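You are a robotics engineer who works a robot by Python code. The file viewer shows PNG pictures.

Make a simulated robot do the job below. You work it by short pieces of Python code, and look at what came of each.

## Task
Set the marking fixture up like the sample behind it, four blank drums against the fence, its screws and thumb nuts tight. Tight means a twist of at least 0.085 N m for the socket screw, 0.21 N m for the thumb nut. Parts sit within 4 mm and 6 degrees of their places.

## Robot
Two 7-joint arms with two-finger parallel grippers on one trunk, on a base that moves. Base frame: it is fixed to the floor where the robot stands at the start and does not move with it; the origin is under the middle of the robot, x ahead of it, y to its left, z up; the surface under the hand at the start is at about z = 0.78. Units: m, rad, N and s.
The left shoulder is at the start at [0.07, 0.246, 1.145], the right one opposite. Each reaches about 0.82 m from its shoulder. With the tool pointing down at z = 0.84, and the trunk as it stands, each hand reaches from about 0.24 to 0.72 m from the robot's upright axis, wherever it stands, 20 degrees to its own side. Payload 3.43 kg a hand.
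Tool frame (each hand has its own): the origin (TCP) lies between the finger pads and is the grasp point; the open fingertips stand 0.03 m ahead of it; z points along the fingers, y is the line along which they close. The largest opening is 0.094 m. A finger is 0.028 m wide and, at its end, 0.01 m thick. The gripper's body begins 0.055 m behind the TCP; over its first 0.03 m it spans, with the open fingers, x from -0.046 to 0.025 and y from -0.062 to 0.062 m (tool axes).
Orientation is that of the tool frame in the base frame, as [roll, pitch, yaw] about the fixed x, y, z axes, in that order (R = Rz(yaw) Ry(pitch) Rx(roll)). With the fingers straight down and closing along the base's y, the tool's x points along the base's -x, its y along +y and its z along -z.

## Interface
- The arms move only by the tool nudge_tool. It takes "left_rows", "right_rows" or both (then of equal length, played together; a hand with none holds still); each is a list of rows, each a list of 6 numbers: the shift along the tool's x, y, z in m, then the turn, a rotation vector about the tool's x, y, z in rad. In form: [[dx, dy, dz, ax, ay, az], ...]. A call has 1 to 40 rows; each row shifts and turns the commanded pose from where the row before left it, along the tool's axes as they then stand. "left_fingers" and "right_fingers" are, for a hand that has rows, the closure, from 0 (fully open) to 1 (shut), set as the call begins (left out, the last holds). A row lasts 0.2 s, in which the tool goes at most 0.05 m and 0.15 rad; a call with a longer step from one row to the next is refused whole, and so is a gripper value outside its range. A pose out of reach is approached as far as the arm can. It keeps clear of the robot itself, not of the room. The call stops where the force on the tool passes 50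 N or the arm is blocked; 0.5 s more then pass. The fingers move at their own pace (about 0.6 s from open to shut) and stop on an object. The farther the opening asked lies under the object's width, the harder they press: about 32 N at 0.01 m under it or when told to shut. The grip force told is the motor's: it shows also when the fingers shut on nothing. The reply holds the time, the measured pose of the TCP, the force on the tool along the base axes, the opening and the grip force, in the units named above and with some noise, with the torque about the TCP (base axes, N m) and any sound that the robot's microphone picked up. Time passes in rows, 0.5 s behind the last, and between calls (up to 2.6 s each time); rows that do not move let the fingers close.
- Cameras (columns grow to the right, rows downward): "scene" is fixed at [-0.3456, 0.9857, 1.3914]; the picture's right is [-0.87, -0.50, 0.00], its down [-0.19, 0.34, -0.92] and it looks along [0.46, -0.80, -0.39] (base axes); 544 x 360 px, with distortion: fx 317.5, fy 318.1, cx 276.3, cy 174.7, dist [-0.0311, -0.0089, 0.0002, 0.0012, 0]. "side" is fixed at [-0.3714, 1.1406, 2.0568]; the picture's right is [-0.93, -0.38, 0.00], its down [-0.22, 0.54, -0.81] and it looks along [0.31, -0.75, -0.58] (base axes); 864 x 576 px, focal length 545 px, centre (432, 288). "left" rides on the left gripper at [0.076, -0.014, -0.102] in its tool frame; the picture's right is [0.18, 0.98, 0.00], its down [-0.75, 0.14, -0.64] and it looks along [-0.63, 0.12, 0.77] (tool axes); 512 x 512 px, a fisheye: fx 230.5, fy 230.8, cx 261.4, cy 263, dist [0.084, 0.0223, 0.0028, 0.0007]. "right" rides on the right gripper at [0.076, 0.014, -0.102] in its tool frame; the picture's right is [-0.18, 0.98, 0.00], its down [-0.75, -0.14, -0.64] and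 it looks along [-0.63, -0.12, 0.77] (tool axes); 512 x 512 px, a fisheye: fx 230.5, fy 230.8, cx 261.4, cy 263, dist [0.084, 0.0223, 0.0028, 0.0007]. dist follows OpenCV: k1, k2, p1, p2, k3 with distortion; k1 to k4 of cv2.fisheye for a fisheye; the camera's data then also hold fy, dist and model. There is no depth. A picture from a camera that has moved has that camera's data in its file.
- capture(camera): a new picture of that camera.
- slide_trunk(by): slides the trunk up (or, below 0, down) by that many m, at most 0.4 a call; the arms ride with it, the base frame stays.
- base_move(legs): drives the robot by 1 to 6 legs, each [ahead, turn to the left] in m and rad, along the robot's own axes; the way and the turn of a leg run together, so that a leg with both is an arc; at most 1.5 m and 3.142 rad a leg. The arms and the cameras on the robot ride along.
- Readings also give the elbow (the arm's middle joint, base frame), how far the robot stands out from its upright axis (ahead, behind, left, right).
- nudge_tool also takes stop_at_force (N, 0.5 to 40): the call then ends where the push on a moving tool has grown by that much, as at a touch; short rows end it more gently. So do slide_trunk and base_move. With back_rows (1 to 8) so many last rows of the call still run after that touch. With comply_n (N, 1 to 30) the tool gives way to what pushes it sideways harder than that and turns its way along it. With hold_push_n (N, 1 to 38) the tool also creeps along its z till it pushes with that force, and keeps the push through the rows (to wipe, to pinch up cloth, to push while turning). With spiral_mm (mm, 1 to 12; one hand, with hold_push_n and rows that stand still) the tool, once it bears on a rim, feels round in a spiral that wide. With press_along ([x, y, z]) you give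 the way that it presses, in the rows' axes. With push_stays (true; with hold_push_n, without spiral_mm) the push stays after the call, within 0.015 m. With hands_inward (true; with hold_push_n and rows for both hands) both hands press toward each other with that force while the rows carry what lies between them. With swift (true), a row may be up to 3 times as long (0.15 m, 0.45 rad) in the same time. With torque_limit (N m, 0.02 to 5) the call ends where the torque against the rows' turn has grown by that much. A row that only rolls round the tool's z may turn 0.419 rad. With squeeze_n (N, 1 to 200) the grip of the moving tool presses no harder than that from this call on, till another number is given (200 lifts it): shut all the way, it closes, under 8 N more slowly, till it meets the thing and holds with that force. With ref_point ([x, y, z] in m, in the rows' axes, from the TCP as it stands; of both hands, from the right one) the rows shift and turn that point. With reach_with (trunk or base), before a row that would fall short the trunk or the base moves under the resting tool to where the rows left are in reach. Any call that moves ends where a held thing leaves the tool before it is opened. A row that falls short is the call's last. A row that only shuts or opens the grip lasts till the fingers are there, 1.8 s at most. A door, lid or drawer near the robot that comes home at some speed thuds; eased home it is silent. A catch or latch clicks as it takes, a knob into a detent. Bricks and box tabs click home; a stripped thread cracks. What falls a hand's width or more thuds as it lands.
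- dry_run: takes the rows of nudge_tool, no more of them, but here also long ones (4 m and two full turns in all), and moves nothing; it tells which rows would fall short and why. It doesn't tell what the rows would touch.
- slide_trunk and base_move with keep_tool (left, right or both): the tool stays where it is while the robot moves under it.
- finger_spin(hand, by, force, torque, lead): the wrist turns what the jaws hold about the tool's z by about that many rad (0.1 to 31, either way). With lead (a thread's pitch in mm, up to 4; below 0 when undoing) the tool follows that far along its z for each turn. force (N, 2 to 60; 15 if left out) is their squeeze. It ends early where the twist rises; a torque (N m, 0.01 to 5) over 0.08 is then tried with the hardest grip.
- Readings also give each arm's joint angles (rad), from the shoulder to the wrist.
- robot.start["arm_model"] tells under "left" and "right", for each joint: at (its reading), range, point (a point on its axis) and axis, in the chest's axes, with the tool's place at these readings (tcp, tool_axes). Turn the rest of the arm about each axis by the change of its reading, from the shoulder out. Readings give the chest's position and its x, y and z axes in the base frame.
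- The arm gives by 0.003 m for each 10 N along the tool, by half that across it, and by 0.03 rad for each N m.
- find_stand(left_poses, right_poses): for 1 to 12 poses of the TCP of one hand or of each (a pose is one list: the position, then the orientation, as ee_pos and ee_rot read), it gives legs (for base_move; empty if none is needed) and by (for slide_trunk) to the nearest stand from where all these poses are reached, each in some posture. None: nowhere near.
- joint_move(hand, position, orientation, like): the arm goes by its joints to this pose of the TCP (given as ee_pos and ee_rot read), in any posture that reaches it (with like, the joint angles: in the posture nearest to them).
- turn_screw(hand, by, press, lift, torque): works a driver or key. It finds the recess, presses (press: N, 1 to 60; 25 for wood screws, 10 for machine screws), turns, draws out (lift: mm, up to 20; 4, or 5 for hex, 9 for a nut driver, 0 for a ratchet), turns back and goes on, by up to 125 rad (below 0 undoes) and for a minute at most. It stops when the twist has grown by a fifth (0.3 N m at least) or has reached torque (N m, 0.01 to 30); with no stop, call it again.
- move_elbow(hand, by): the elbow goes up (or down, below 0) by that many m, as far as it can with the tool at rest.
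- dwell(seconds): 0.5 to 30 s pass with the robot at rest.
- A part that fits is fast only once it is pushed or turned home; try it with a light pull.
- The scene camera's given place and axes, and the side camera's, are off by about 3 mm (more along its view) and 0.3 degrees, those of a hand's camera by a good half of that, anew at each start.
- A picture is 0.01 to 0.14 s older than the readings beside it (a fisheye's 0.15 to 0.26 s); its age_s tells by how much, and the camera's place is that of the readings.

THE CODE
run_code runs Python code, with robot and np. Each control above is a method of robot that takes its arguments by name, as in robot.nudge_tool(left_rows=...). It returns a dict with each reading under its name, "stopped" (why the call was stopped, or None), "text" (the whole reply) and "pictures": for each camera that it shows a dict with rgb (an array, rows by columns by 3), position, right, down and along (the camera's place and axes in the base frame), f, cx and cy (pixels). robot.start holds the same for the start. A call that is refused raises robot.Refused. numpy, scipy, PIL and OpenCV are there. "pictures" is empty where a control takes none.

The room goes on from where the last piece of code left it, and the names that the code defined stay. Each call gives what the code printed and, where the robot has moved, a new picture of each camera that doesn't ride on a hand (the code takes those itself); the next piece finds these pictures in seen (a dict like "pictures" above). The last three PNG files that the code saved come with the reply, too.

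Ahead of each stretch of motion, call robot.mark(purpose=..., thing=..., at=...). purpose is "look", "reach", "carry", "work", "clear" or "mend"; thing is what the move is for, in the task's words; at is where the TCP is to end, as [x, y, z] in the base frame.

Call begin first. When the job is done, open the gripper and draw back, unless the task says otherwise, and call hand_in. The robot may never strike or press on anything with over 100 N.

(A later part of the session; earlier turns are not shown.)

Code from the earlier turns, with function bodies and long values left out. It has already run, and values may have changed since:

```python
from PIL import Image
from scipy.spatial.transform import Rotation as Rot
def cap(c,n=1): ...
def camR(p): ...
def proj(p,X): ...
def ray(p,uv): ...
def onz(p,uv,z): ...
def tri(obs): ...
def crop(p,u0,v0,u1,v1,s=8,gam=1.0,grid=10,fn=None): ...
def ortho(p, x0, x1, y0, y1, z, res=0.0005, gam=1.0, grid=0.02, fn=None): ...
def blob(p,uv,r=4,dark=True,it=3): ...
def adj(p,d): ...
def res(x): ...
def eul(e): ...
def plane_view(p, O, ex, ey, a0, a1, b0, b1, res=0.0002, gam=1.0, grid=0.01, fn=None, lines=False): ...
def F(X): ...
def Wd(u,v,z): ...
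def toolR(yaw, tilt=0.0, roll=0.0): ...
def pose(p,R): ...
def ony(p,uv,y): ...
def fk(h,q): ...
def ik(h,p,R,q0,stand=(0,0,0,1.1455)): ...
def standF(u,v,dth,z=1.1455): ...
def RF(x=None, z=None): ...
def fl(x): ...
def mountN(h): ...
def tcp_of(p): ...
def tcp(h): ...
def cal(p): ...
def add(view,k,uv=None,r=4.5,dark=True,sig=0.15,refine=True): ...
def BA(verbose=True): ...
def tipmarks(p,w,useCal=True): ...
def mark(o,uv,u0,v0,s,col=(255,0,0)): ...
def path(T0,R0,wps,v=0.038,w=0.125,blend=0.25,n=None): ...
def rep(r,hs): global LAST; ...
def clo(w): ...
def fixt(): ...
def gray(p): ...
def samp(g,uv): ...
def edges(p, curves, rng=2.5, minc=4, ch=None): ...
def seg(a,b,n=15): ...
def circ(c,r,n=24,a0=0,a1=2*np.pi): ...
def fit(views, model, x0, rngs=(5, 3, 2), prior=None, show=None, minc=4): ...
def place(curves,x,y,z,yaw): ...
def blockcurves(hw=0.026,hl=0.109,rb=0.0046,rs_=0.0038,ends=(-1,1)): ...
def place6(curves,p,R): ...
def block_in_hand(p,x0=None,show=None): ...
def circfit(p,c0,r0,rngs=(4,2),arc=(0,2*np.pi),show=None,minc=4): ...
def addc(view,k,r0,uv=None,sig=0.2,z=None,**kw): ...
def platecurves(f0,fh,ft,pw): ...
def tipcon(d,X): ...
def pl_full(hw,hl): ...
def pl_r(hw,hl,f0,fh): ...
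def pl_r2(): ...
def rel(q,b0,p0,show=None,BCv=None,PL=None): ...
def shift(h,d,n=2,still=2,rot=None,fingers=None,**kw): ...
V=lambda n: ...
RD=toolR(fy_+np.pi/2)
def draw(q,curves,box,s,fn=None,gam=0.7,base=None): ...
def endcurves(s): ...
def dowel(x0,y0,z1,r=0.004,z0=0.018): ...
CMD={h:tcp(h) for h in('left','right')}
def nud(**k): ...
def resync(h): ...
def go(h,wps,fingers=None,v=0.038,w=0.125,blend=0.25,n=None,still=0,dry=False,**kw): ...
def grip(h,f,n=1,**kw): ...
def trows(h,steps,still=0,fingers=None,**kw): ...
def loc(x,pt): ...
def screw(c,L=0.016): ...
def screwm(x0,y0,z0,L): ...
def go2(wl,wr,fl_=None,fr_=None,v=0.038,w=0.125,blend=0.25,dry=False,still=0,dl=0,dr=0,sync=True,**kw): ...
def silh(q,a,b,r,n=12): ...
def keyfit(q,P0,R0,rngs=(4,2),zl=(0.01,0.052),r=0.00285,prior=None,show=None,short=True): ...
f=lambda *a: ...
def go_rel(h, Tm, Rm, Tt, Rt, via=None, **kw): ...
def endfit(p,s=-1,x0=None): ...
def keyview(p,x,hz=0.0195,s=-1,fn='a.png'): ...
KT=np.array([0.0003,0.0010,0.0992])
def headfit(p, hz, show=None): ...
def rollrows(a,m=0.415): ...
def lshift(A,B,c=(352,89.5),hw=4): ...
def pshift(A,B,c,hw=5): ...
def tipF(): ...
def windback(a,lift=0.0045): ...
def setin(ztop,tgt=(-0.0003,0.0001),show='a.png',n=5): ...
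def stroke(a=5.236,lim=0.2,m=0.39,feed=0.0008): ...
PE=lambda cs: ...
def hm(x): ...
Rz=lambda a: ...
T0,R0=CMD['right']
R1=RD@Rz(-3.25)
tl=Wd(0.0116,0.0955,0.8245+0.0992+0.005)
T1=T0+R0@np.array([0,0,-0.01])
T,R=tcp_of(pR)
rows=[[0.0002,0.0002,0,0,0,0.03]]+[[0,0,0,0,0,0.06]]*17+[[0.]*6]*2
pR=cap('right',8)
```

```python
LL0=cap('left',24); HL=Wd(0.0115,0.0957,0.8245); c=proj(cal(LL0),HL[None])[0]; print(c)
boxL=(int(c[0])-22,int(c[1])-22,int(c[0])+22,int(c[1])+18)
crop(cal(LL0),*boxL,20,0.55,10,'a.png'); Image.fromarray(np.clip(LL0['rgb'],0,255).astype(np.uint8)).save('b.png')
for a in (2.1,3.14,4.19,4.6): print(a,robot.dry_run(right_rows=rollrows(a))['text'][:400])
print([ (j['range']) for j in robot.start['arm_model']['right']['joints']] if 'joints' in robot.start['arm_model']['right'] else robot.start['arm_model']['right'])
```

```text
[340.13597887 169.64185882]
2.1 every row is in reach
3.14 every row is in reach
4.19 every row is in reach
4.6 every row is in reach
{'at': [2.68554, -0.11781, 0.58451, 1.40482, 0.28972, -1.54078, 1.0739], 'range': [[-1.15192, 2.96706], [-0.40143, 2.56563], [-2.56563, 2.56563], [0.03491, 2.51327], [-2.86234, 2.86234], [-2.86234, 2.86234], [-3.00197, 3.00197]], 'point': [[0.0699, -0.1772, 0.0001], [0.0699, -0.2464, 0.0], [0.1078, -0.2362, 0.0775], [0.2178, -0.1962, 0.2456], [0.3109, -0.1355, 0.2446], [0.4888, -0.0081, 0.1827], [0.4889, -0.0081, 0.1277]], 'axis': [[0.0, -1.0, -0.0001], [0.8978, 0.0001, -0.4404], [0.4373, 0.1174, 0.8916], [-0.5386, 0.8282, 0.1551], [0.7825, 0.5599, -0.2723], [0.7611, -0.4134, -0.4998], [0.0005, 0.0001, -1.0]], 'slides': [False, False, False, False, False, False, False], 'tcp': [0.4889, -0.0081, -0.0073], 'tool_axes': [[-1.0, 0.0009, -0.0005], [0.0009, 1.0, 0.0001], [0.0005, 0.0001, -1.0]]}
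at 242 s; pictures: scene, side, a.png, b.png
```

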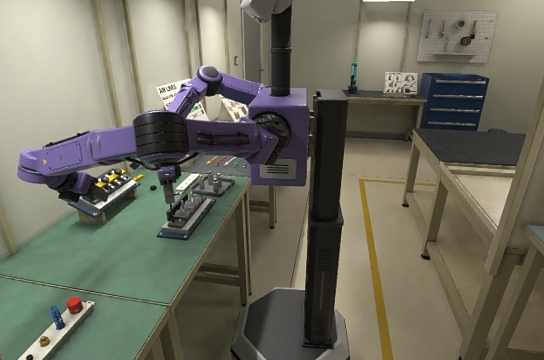

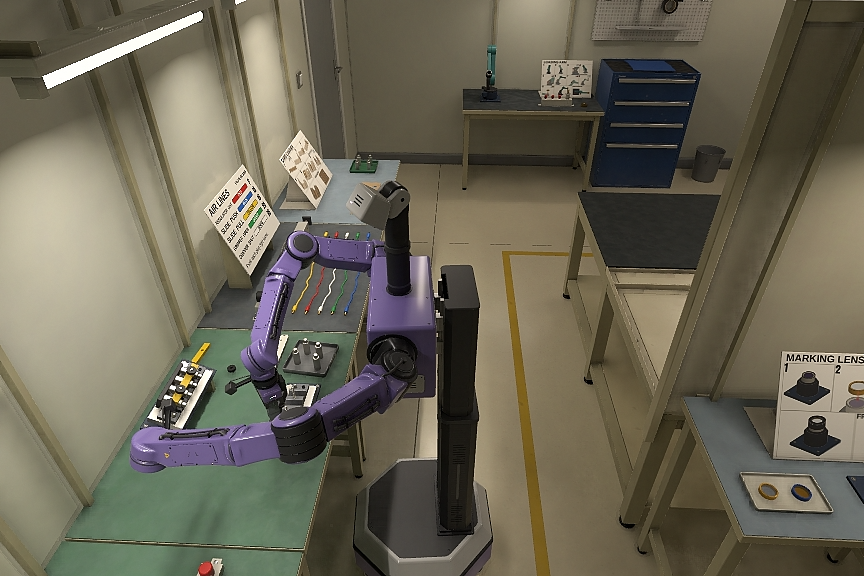

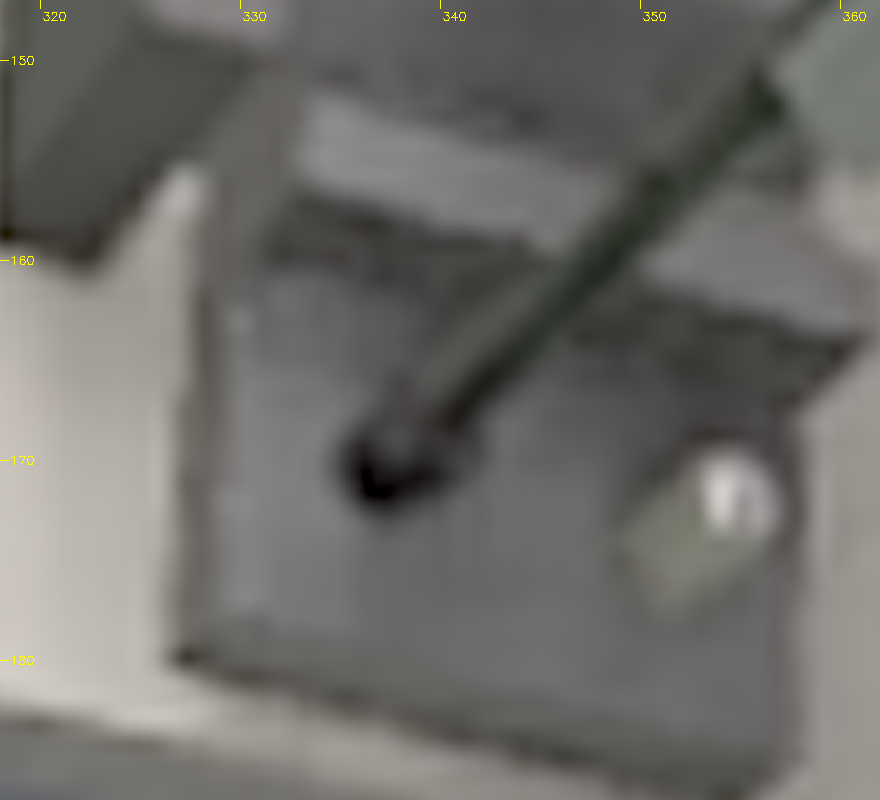

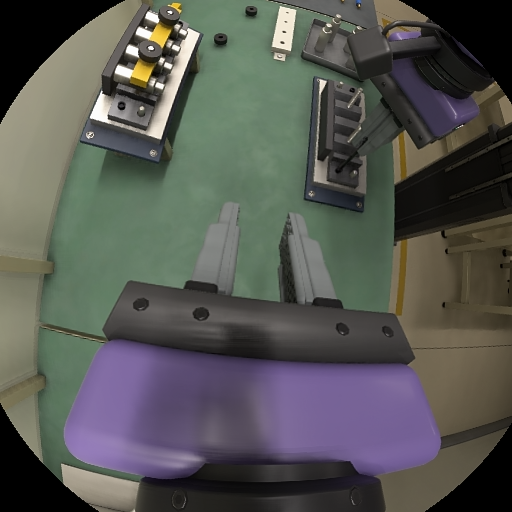

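```python
rows=[[0.0002,0.0003,0,0,0,0.1]]+[[0,0,0,0,0,0.25]]+[[0,0,0,0,0,0.34]]*10+[[0,0,0,0,0,0.28],[0,0,0,0,0,0.156]]+[[0.]*6]*3
r=nud(right_rows=rows,hold_push_n=4,torque_limit=0.2); print(tipF().round(4))
pR=cap('right',8); headfit(pR,0.0992,'a.png'); LL1=cap('left',24)
Image.fromarray(np.hstack([crop(cal(z),328,158,358,182,18,0.55,10) for z in (LL0,LL1)])).save('b.png')
print(pshift(LL0,LL1,(336,172),2.5),pshift(LL0,LL1,(355,172),3),pshift(LL0,LL1,(328,180),3))
d=(proj(cal(LL0),(HL-[0,0,0.001])[None])-proj(cal(LL0),HL[None]))[0]; print(d)
```

```text
t=243.6 stopped=stopped in row 8 (right hand): the arm was blocked (upper arm on the robot's body); the commanded pose is now the measured one
 right F=[0.0135 0.0948 0.925 ] z=[-0.01   0.003 -1.   ] x=[ 0.581 -0.814 -0.009] f=[ 0.5 -0.4  0.4] tq=[0.0, 0.01, -0.01] w=0.0043 grip=31.9 q=[2.258, -0.353, 0.831, 1.466, -0.271, -1.058, -0.641]
  >> right joints allow a turn about the tool's z of: [0.0, -2.967]
  >> the right upper arm leant on something, up to 61 N
  >> hardest press of base, trunk or arm so far: 60 N
  >> stops so far: 1
  >> stopped in row 8 (right hand): the arm was blocked (upper arm on the robot's body); the commanded pose is now the measured one
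  err right [ 0.9 -0.8  0.9] [  -15.1     4.9 -2606.5]
[0.0125 0.0951 0.8258]
fit rms px 0.25 n 29
head - tip (mm) [0.46 0.4 ] r 4.83
[ 0.06 -0.  ] [-0.01 -0.03] [-0.   -0.11]
[-0.28028518  0.28212714]
at 244 s; hardest press of base, trunk or arm so far: 60 N; pictures: scene, side, a.png, b.png
```

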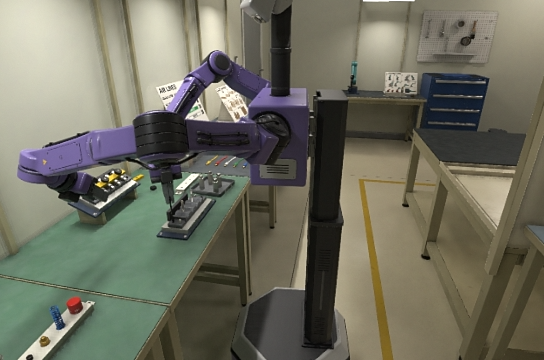

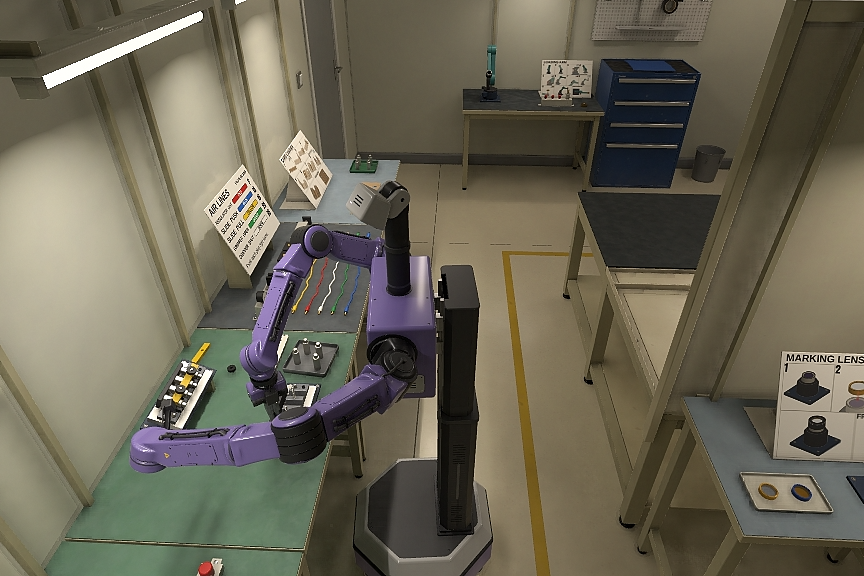

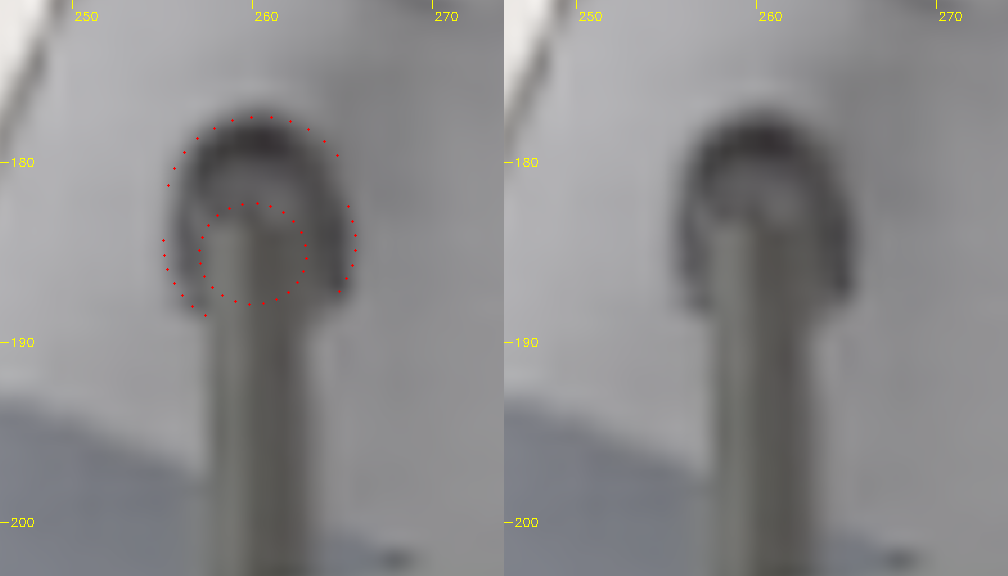

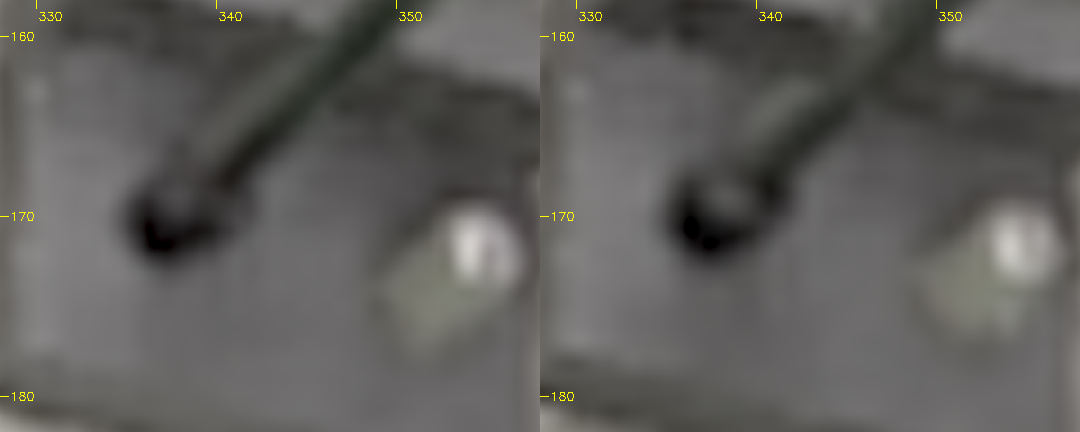

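```python
resync('right'); T0,R0=CMD['right']
robot.mark(purpose='mend',thing='socket screw',at=[float(a) for a in T0+[0,0,0.015]])
ang=Rot.from_matrix(RD.T@R0).as_rotvec(); print(ang)
R1=RD@Rz(ang[2]); fix=Rot.from_matrix(R0.T@R1).as_rotvec()
rows=[[0,0,-0.006,0,0,-0.03],[0,0,-0.009,float(fix[0]),float(fix[1]),-0.14]]+rollrows(-3.3-ang[2]+0.17)
r=nud(right_rows=rows)
print(r['text'])
```

```text
[-0.00873835 -0.00653633 -0.61919091]
t=246.2 stopped=None
 right F=[0.0127 0.0956 0.9385] z=[ 0.004  0.002 -1.   ] x=[-0.156  0.988  0.001] f=[-0.6  0.4  0.8] tq=[0.01, 0.0, 0.03] w=0.0043 grip=31.8 q=[1.77, -0.068, 1.328, 1.473, -0.873, -1.595, -2.803]
  >> right joints allow a turn about the tool's z of: [2.793, -0.349]
  >> the right upper arm leant on something, up to 39 N
  >> hardest press of base, trunk or arm so far: 60 N
  >> stops so far: 1
  err right [-0.9  0.9 -1.4] [-3.3  0.4  3.1]
time: 246.2
left_ee_pos: [0.4825, 0.5612, 0.998]
left_ee_rot: [3.138, -0.783, -1.232]
left_ft_force: [-0.1, -0.5, -0.3]
left_torque: [0.01, 0.0, -0.01]
left_width: 0.0304
left_finger_force: 0.1
left_joint angles: [2.082, 0.946, 0.761, 1.358, 0.07, -1.511, 1.897]
left_elbow: [0.1285, 0.5948, 1.2196]
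right_ee_pos: [0.4227, 0.3551, 0.9376]
right_ee_rot: [3.138, -0.003, 2.061]
right_ft_force: [-0.7, 0.2, 0.8]
right_torque: [0.01, 0.0, 0.03]
right_width: 0.0043
right_finger_force: 31.8
right_joint angles: [1.77, -0.068, 1.328, 1.473, -0.873, -1.595, -2.803]
right_elbow: [0.5076, 0.0386, 1.1961]
right joints allow a turn about the tool's z of: [2.793, -0.349]
the right upper arm leant on something, up to 39 N
trunk travel left (down, up): [-0.728, 0.112]
robot x, y, heading: [0.1023, 0.0671, 0.433]
stands out: [0.619, 0.272, 0.544, 0.309]
chest position: [0.1051, 0.0695, 1.1488]
chest axes: [[0.9071, 0.4209, -0.0002], [-0.4209, 0.9071, -0.0003], [0.0001, 0.0004, 1.0]]
hardest press of base, trunk or arm so far: 60 N
stops so far: 1
at 246 s; hardest press of base, trunk or arm so far: 60 N; pictures: scene, side
```

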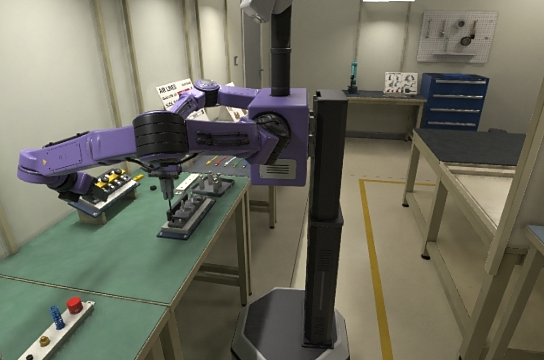

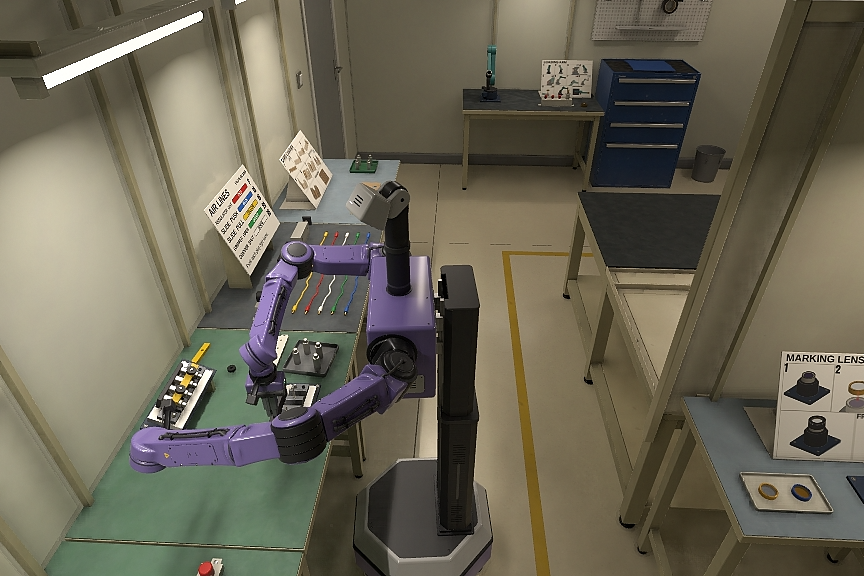

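```python
r=robot.base_move(legs=[[0.0,0.5]],keep_tool='right'); rep(r,['left','right']); print(r['robot x, y, heading'] if 'robot x, y, heading' in r else r['text'])
resync('left'); resync('right'); T0,R0=CMD['right']; print(Rot.from_matrix(RD.T@R0).as_rotvec(),tipF().round(4))
pR=cap('right',8); crop(cal(pR),200,130,330,250,7,0.6,10,'b.png');
```

```text
t=251.2 stopped=None
 left F=[-0.0872  0.4767  0.9998] z=[ 0.339 -0.621 -0.707] x=[ 0.343 -0.618  0.708] f=[0.3 0.2 0.4] tq=[0.02, -0.01, -0.01] w=0.0304 grip=0.0 q=[2.087, 0.941, 0.747, 1.356, 0.082, -1.508, 1.888]
 right F=[0.0133 0.0956 0.9375] z=[ 0.004  0.005 -1.   ] x=[-0.156  0.988  0.004] f=[-0.1  0.3  0.2] tq=[0.0, -0.01, -0.03] w=0.0043 grip=32.2 q=[1.908, 0.611, 1.169, 2.023, -0.97, -1.513, -2.496]
  >> hardest press of base, trunk or arm so far: 60 N
  >> stops so far: 1
[0.105, 0.073, 0.938]
[-0.00635326 -0.00689709  2.98562004] [0.0137 0.096  0.8383]
at 251 s; hardest press of base, trunk or arm so far: 60 N; pictures: scene, side, b.png
```

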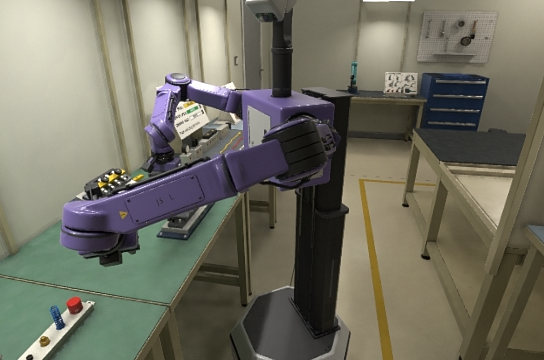

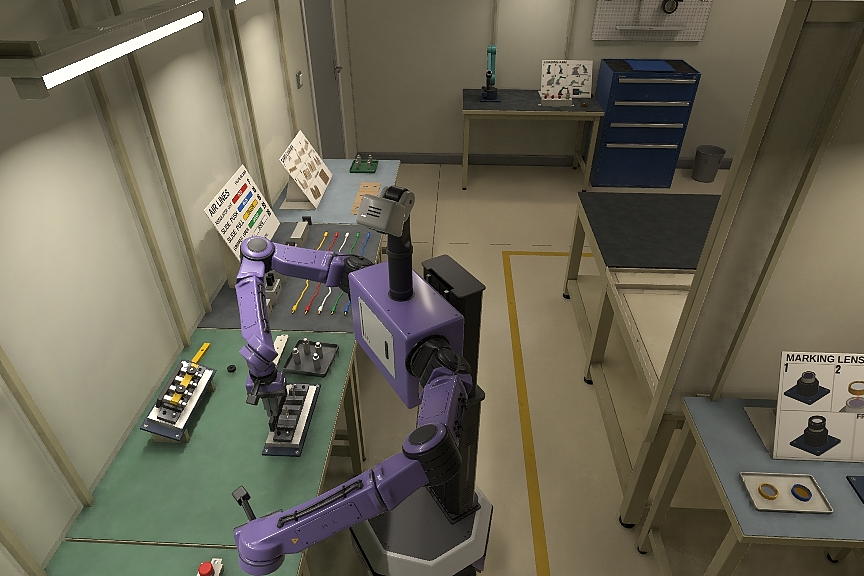

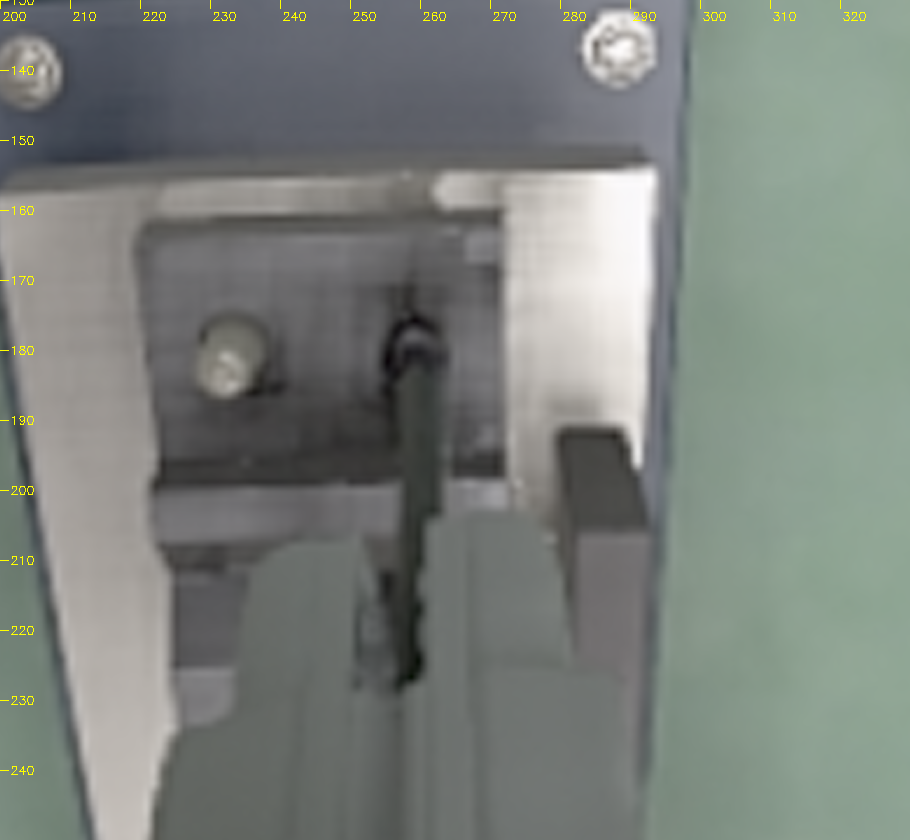

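```python
pR=cap('right',30); T,R=tcp_of(pR); qq=cal(pR)
def m(x,hz): return place6([circ((x[0],x[1],hz+0.0055),x[2],12,-1.15,1.35),circ((x[0],x[1],hz+0.0003),x[2],7,1.35,2.5),circ((x[0],x[1],hz+0.0003),x[2],7,-2.35,-1.2)],T,R)
hz=T[2]-0.8253
x=fit([qq],lambda x:m(x,hz),[-0.002,0.000,0.0048],rngs=(3,2,1.5),prior=[0.01,0.01,0.0003]); print((x[:2]-KT[:2])*1000,x[2])
a=draw(qq,m(x,hz),(248,170,270,192),24,gam=0.4); Image.fromarray(np.hstack([a,crop(qq,248,170,270,192,24,0.4,5)])).save('a.png')
print(np.round(pR['rgb'].mean(2)[173:188,252:267]).astype(int))
print(robot.nudge_tool.__doc__)
```

```text
fit rms px 0.14 n 29
[-1.4977462  -1.04265277] 0.004845807570992293
[[45 45 42 35 26 28 17 22 33 35 33 36 43 49 53]
 [46 47 47 40 28 25 17 19 33 38 36 40 52 56 58]
 [46 48 49 41 28 25 25 10 17 28 32 40 52 59 60]
 [48 51 50 40 24 10  9  4  5 11 21 34 48 59 60]
 [46 51 50 37 13  5 19 31 21 13 14 30 48 59 60]
 [49 53 47 29  9 16 45 52 44 34 24 31 52 61 63]
 [53 56 43 20 10 25 30 30 28 32 32 34 49 65 66]
 [52 57 39 12  6 21 11 11 12 19 25 28 40 68 69]
 [51 55 35  6  5 16  8 11 11 13 17 20 36 69 69]
 [48 51 31  5  6 13 11 18 17 13 18 24 40 70 67]
 [43 46 32 12  6  7 19 27 24 17 22 33 46 66 62]
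 [38 41 34 19  8 13 28 26 23 22 25 34 49 62 60]
 [34 37 26 11 12 26 29 27 24 23 28 38 52 62 61]
 [30 32 21  7  9 21 28 26 23 22 27 38 51 59 57]
 [23 24 22 13  9 21 28 27 23 22 28 38 49 56 52]]
None
at 251 s; hardest press of base, trunk or arm so far: 60 N; pictures: a.png
```

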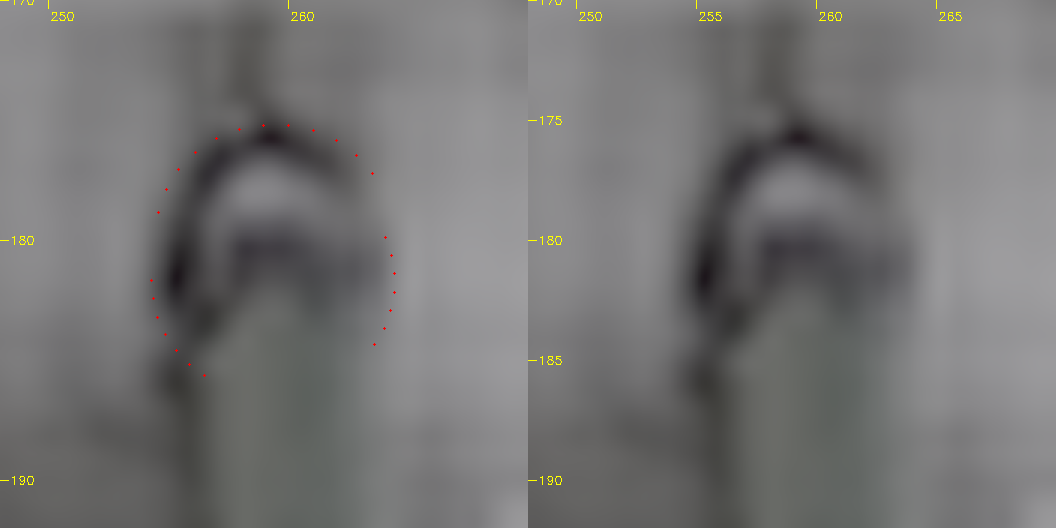

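```python
HW=T+R@np.array([x[0],x[1],hz]); Rn=RD@Rz(-3.85); TG=np.array([-0.0005,0.0002])
Tn=HW-Rn@np.array([*(KT[:2]+TG),0.0992+0.0025])
robot.mark(purpose='work',thing='socket screw',at=[float(a) for a in Tn-[0,0,0.006]])
r=go('right',[(Tn,Rn)],still=3); print(tipF().round(4))
pR=cap('right',8); T,R=tcp_of(pR); headfit(pR,T[2]-0.8253,'a.png')
```

```text
t=253.3 stopped=None
 right F=[0.0125 0.0945 0.9272] z=[ 0.005 -0.001 -1.   ] x=[-0.652  0.758 -0.004] f=[-0.1  0.1 -0.3] tq=[0.03, 0.02, -0.03] w=0.0043 grip=32.1 q=[1.803, 0.634, 1.241, 2.021, -1.021, -1.578, -3.009]
  >> right joints allow a turn about the tool's z of: [6.283, 0.0]
  >> hardest press of base, trunk or arm so far: 60 N
  >> stops so far: 1
  err right [-0.4  0.2  0.2] [-2.7 -3.9 -0.5]
[0.0129 0.0943 0.828 ]
fit rms px 0.13 n 27
head - tip (mm) [2.02 0.57] r 4.78
at 253 s; hardest press of base, trunk or arm so far: 60 N; pictures: scene, side, a.png
```

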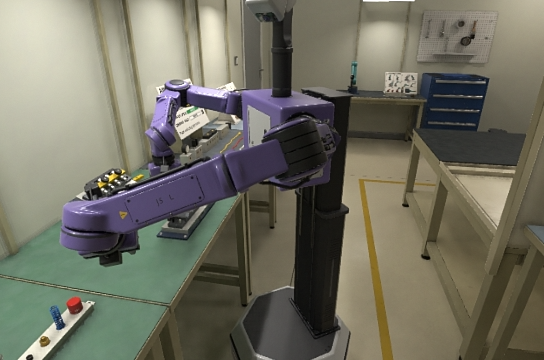

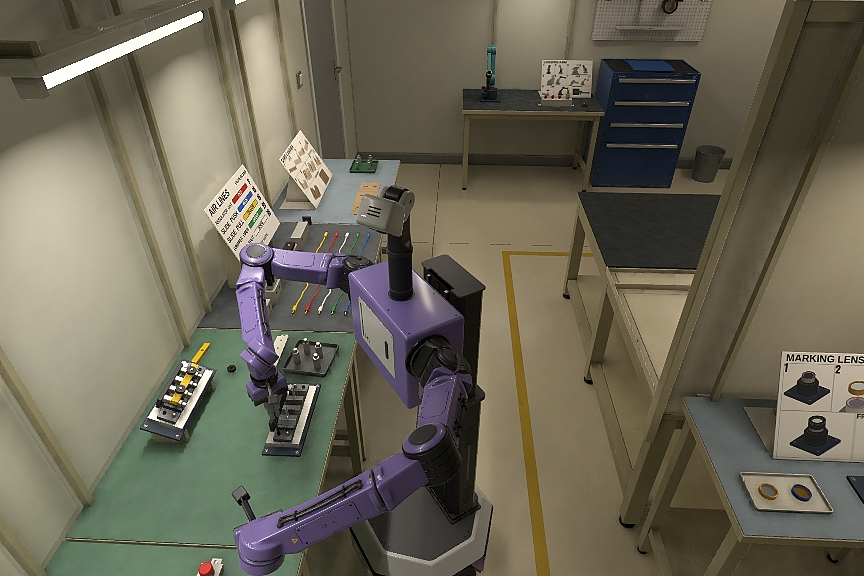

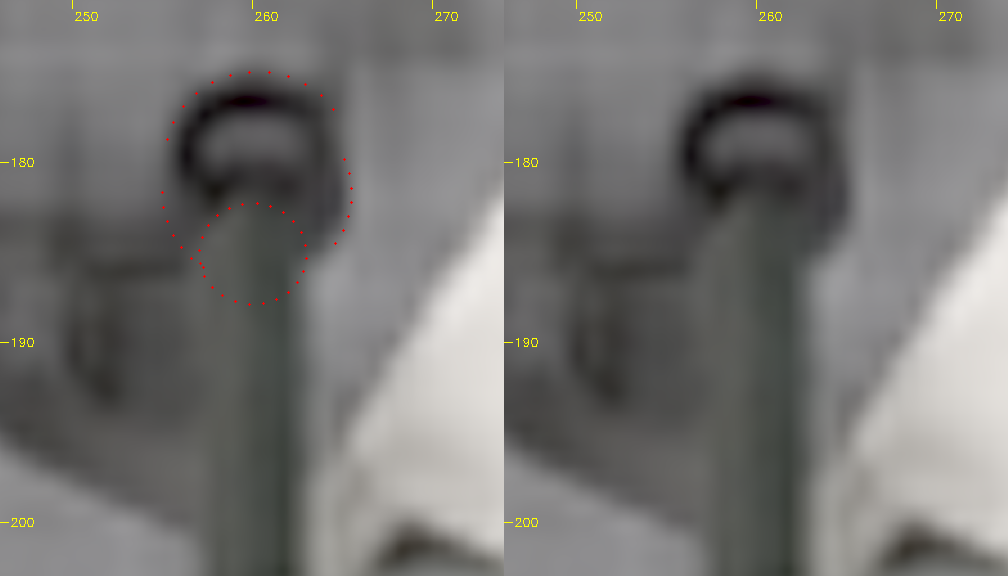

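```python
CMD['right']=(tcp('right')[0],CMD['right'][1])
r=trows('right',[((0.0023,0.0004,0.0003,0,0,0.02),1),((0,0,0),1),((0,0,0.006),5)],still=3,stop_at_force=2.5)
pR=cap('right',8); print(tipF().round(4)); headfit(pR,0.0992,'a.png')
```

```text
t=255.2 stopped=stopped in row 7 (right hand): the force on the tool changed by as much as was asked; the commanded pose now lies on the row's line, as far along as the tool got
 right F=[0.0112 0.0958 0.9242] z=[ 0.005 -0.004 -1.   ] x=[-0.638  0.77  -0.006] f=[ 0.7 -0.4 -0.1] tq=[-0.03, -0.05, 0.0] w=0.0043 grip=32.5 q=[1.801, 0.625, 1.232, 2.016, -1.026, -1.567, -2.991]
  >> right joints allow a turn about the tool's z of: [6.283, -0.175]
  >> hardest press of base, trunk or arm so far: 60 N
  >> stops so far: 1
  >> stopped in row 7 (right hand): the force on the tool changed by as much as was asked; the commanded pose now lies on the row's line, as far along as the tool got
  err right [-0.1 -0.7  3.3] [-0.8 -5.7 -2.8]
[0.0117 0.0954 0.825 ]
fit rms px 0.19 n 29
head - tip (mm) [-0.4   0.05] r 4.82
at 255 s; hardest press of base, trunk or arm so far: 60 N; pictures: scene, side, a.png
```

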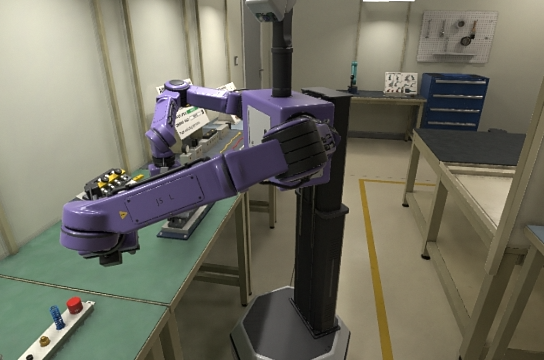

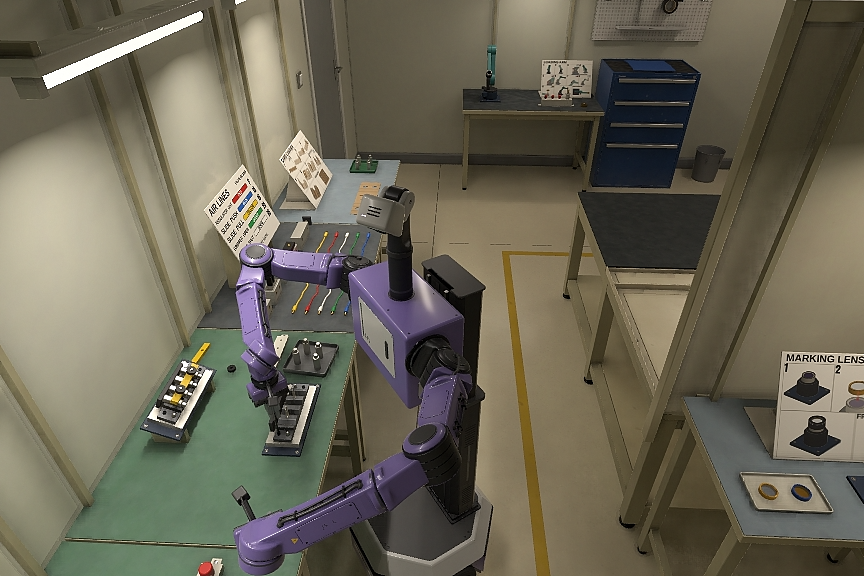

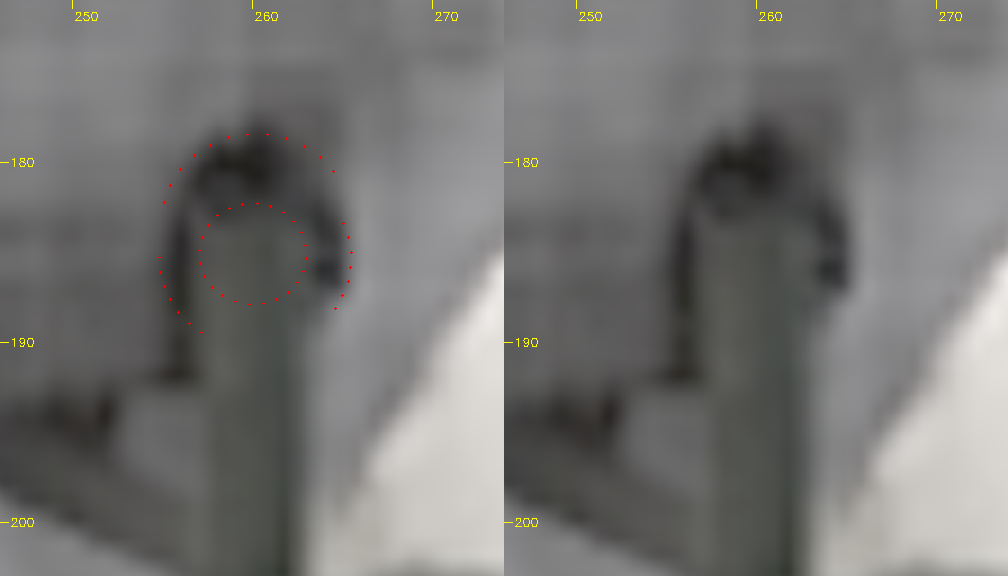

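```python
rows=[[0,0.0001,0.0003,0,0,0.0]]+[[0,0,0,0,0,0.05]]*21+[[0.]*6]*3
r=nud(right_rows=rows,hold_push_n=2.2); print(tipF().round(4),r.get('right_mean force'))
pR=cap('right',8); headfit(pR,0.0992-max(0.9242-tcp('right')[0][2],0),'a.png')
```

```text
t=260.6 stopped=None
 right F=[0.0115 0.0945 0.9225] z=[ 0.002 -0.007 -1.   ] x=[ 0.348  0.937 -0.006] f=[ 0.2  0.2 -0.4] tq=[-0.01, -0.01, -0.02] w=0.0043 grip=31.9 q=[1.983, 0.55, 1.044, 2.012, -0.972, -1.379, -2.042]
  >> right joints allow a turn about the tool's z of: [5.061, -1.047]
  >> hardest press of base, trunk or arm so far: 60 N
  >> stops so far: 1
  err right [ 0.3 -1.4 -1.4] [-2.1 -5.2 -4.5]
[0.0117 0.0938 0.8233] [-0.55, 0.08, 0.04]
fit rms px 0.28 n 29
head - tip (mm) [0.4  0.45] r 4.77
at 261 s; hardest press of base, trunk or arm so far: 60 N; pictures: scene, side, a.png
```

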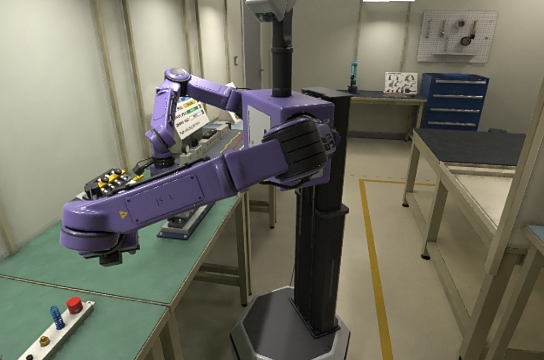

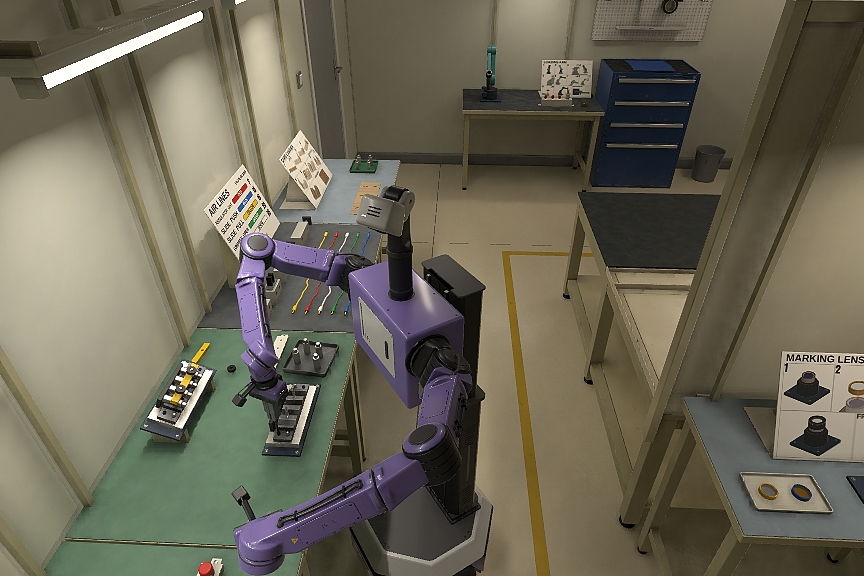

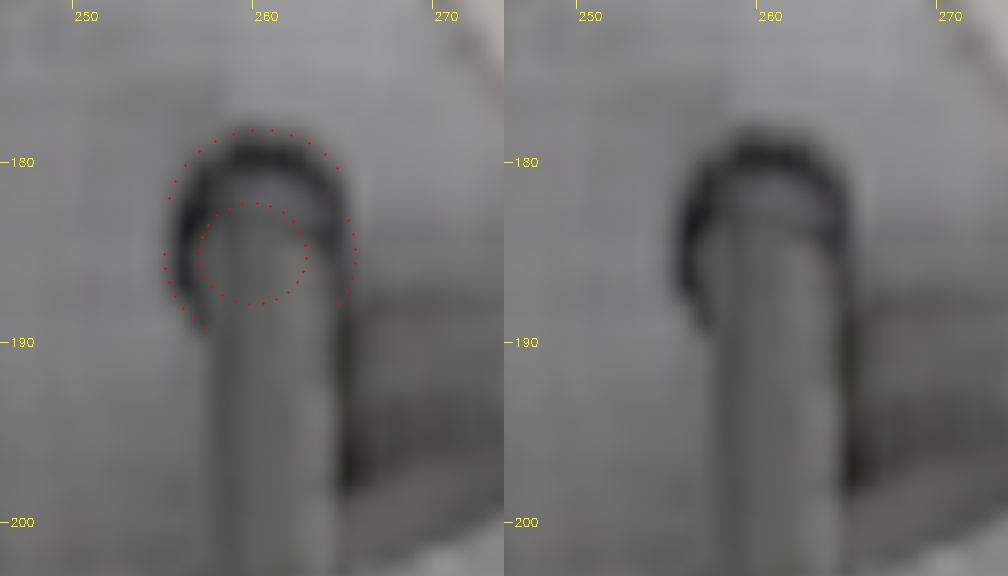

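```python
r=stroke(4.189,feed=0.0018)
pR=cap('right',8); headfit(pR,0.0992-max(0.9236-tcp('right')[0][2],0),'a.png')
```

```text
t=263.8 stopped=None
 right F=[0.0121 0.096  0.9194] z=[ 0.011 -0.001 -1.   ] x=[-0.987 -0.161 -0.01 ] f=[1.8 0.6 3. ] tq=[0.09, -0.11, 0.01] w=0.0043 grip=32.5 q=[2.569, -0.119, 0.429, 2.016, -0.099, -0.66, 1.264]
  >> right joints allow a turn about the tool's z of: [0.873, -5.236]
  >> hardest press of base, trunk or arm so far: 60 N
  >> stops so far: 1
  err right [ 0.6  1.5 -0.7] [ 0.6 -9.   3. ]
[0.0132 0.0959 0.8202]
fit rms px 0.13 n 29
head - tip (mm) [0.78 0.3 ] r 4.79
at 264 s; hardest press of base, trunk or arm so far: 60 N; pictures: scene, side, a.png
```

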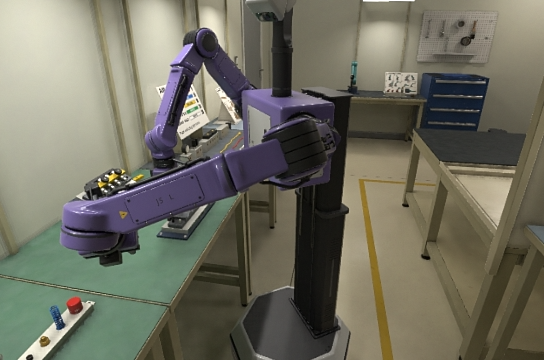

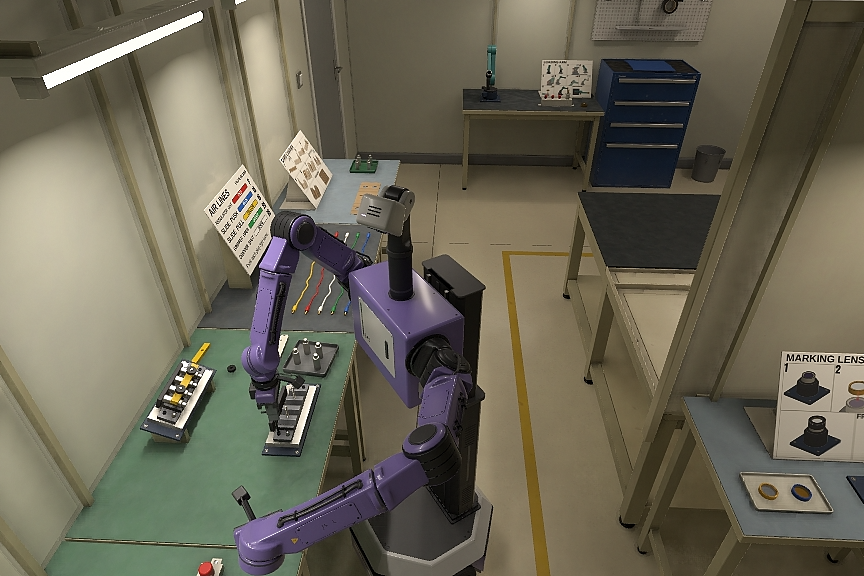

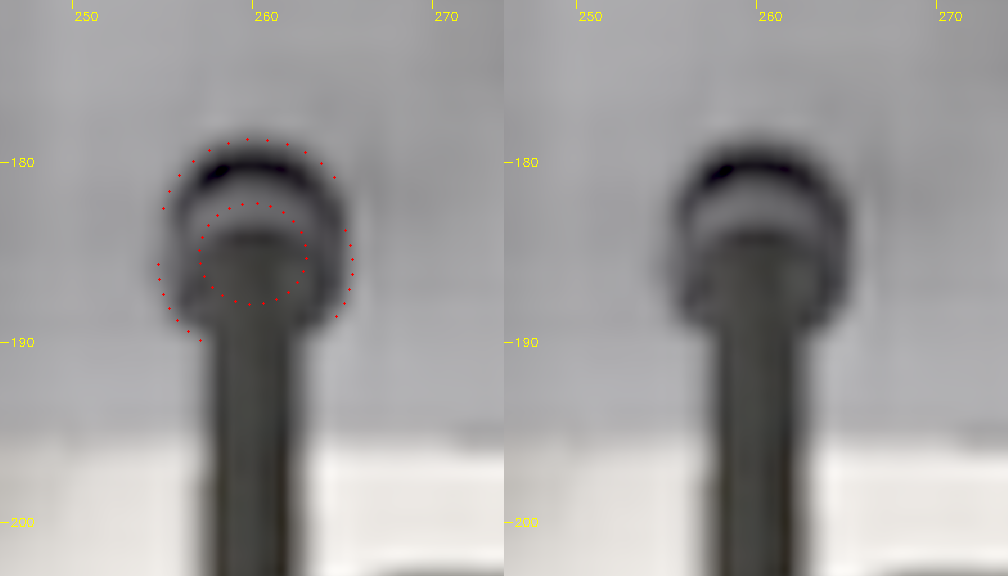

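```python
ZTOP=0.9235; TIPXY=(0.0119,0.0951)
resync('right'); T0,R0=CMD['right']; ang=Rot.from_matrix((RD@Rz(1.41)).T@R0).as_rotvec(); print(ang)
CMD['right']=(T0,R0@Rot.from_rotvec(-0.7*ang*[1,1,0]).as_matrix())
windback(5.236,lift=0.0062)
pR=cap('right',16); T,R=tcp_of(pR); print(tipF().round(4)); headfit(pR,0.0992+T[2]-ZTOP,'a.png')
```

```text
[ 0.00296634 -0.01037953  0.00046009]
t=267.7 stopped=None
 right F=[0.0123 0.0961 0.926 ] z=[ 0.003 -0.004 -1.   ] x=[-0.637  0.771 -0.005] f=[-0.4 -0.5  0.4] tq=[0.01, -0.01, 0.03] w=0.0043 grip=31.9 q=[1.831, 0.618, 1.213, 2.016, -1.007, -1.552, -3.004]
  >> right joints allow a turn about the tool's z of: [6.283, 0.0]
  >> hardest press of base, trunk or arm so far: 60 N
  >> stops so far: 1
  err right [0.2 0.1 0. ] [ 2.6 -2.4 -5.7]
[0.0126 0.0957 0.8268]
fit rms px 0.16 n 29
head - tip (mm) [-0.44  0.15] r 4.9
at 268 s; hardest press of base, trunk or arm so far: 60 N; pictures: scene, side, a.png
```

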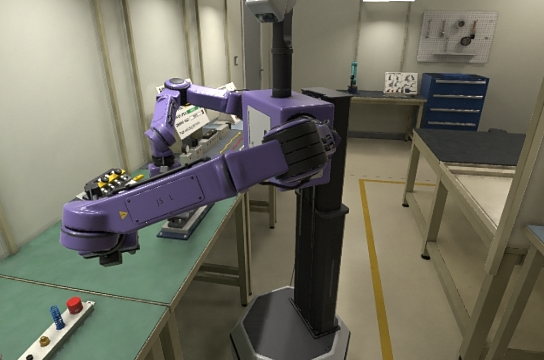

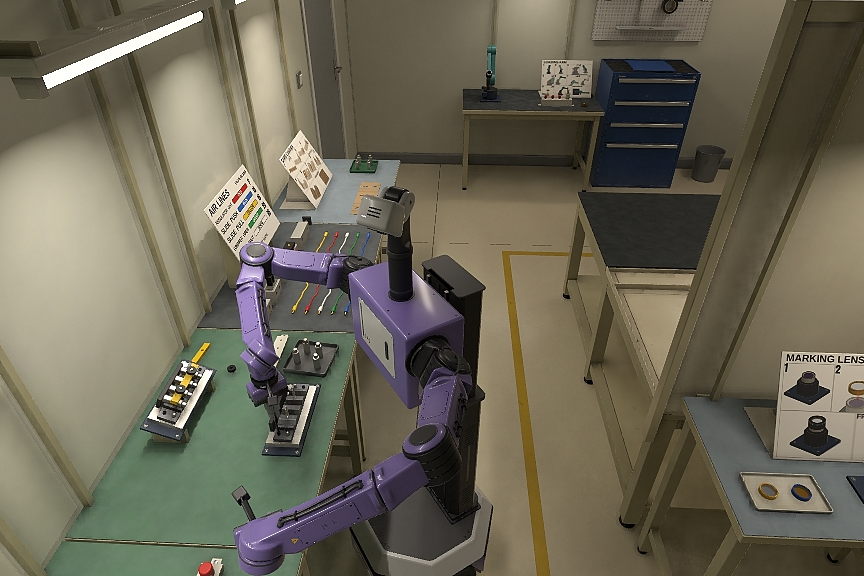

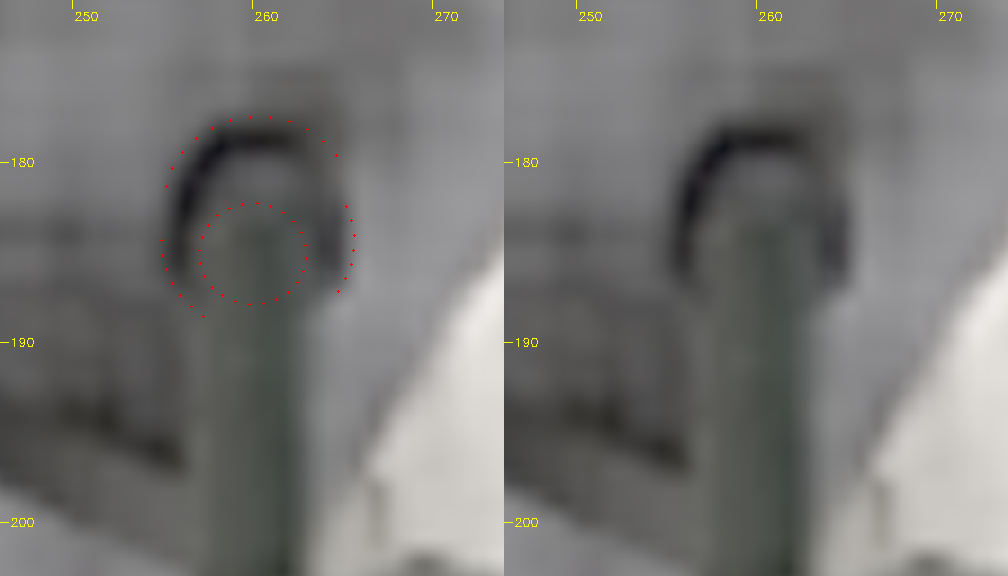

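```python
r=nud(right_rows=[[-0.0001,-0.0001,0.0005,0,0,0]]+[[0.]*6]*5,hold_push_n=3); dep=ZTOP-tcp('right')[0][2]; print('depth',dep,tipF().round(4))
if dep>0.0012:
    r=stroke(feed=float(max(0,0.0033-dep)))
pR=cap('right',8); headfit(pR,0.0992-max(ZTOP-0.0008*(dep>0.0012)-tcp('right')[0][2],0),'a.png')
```

```text
t=269.2 stopped=None
 right F=[0.0113 0.0957 0.9205] z=[ 0.003 -0.004 -1.   ] x=[-0.636  0.771 -0.005] f=[ 1.9 -0.   1.9] tq=[0.0, -0.13, 0.0] w=0.0043 grip=32.1 q=[1.822, 0.616, 1.206, 2.014, -1.025, -1.539, -3.004]
  >> right joints allow a turn about the tool's z of: [6.283, 0.0]
  >> hardest press of base, trunk or arm so far: 60 N
  >> stops so far: 1
  err right [-0.9 -0.2 -5. ] [ 1.6 -2.  -3.7]
depth 0.0030329454979657333 [0.0116 0.0953 0.8213]
t=272.8 stopped=None
 right F=[0.0113 0.0954 0.9201] z=[ 0.003  0.003 -1.   ] x=[-0.987 -0.16  -0.003] f=[-0.2  0.2  4.5] tq=[-0.01, -0.05, 0.0] w=0.0043 grip=32.5 q=[2.564, -0.101, 0.435, 2.016, -0.117, -0.665, 1.276]
  >> right joints allow a turn about the tool's z of: [0.873, -5.236]
  >> hardest press of base, trunk or arm so far: 60 N
  >> stops so far: 1
  err right [-0.  -0.3  0.4] [-4.2 -0.4  2.7]
[0.0116 0.0956 0.8209]
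fit rms px 0.14 n 29
head - tip (mm) [-0.18 -0.01] r 4.84
at 273 s; hardest press of base, trunk or arm so far: 60 N; pictures: scene, side, a.png
```

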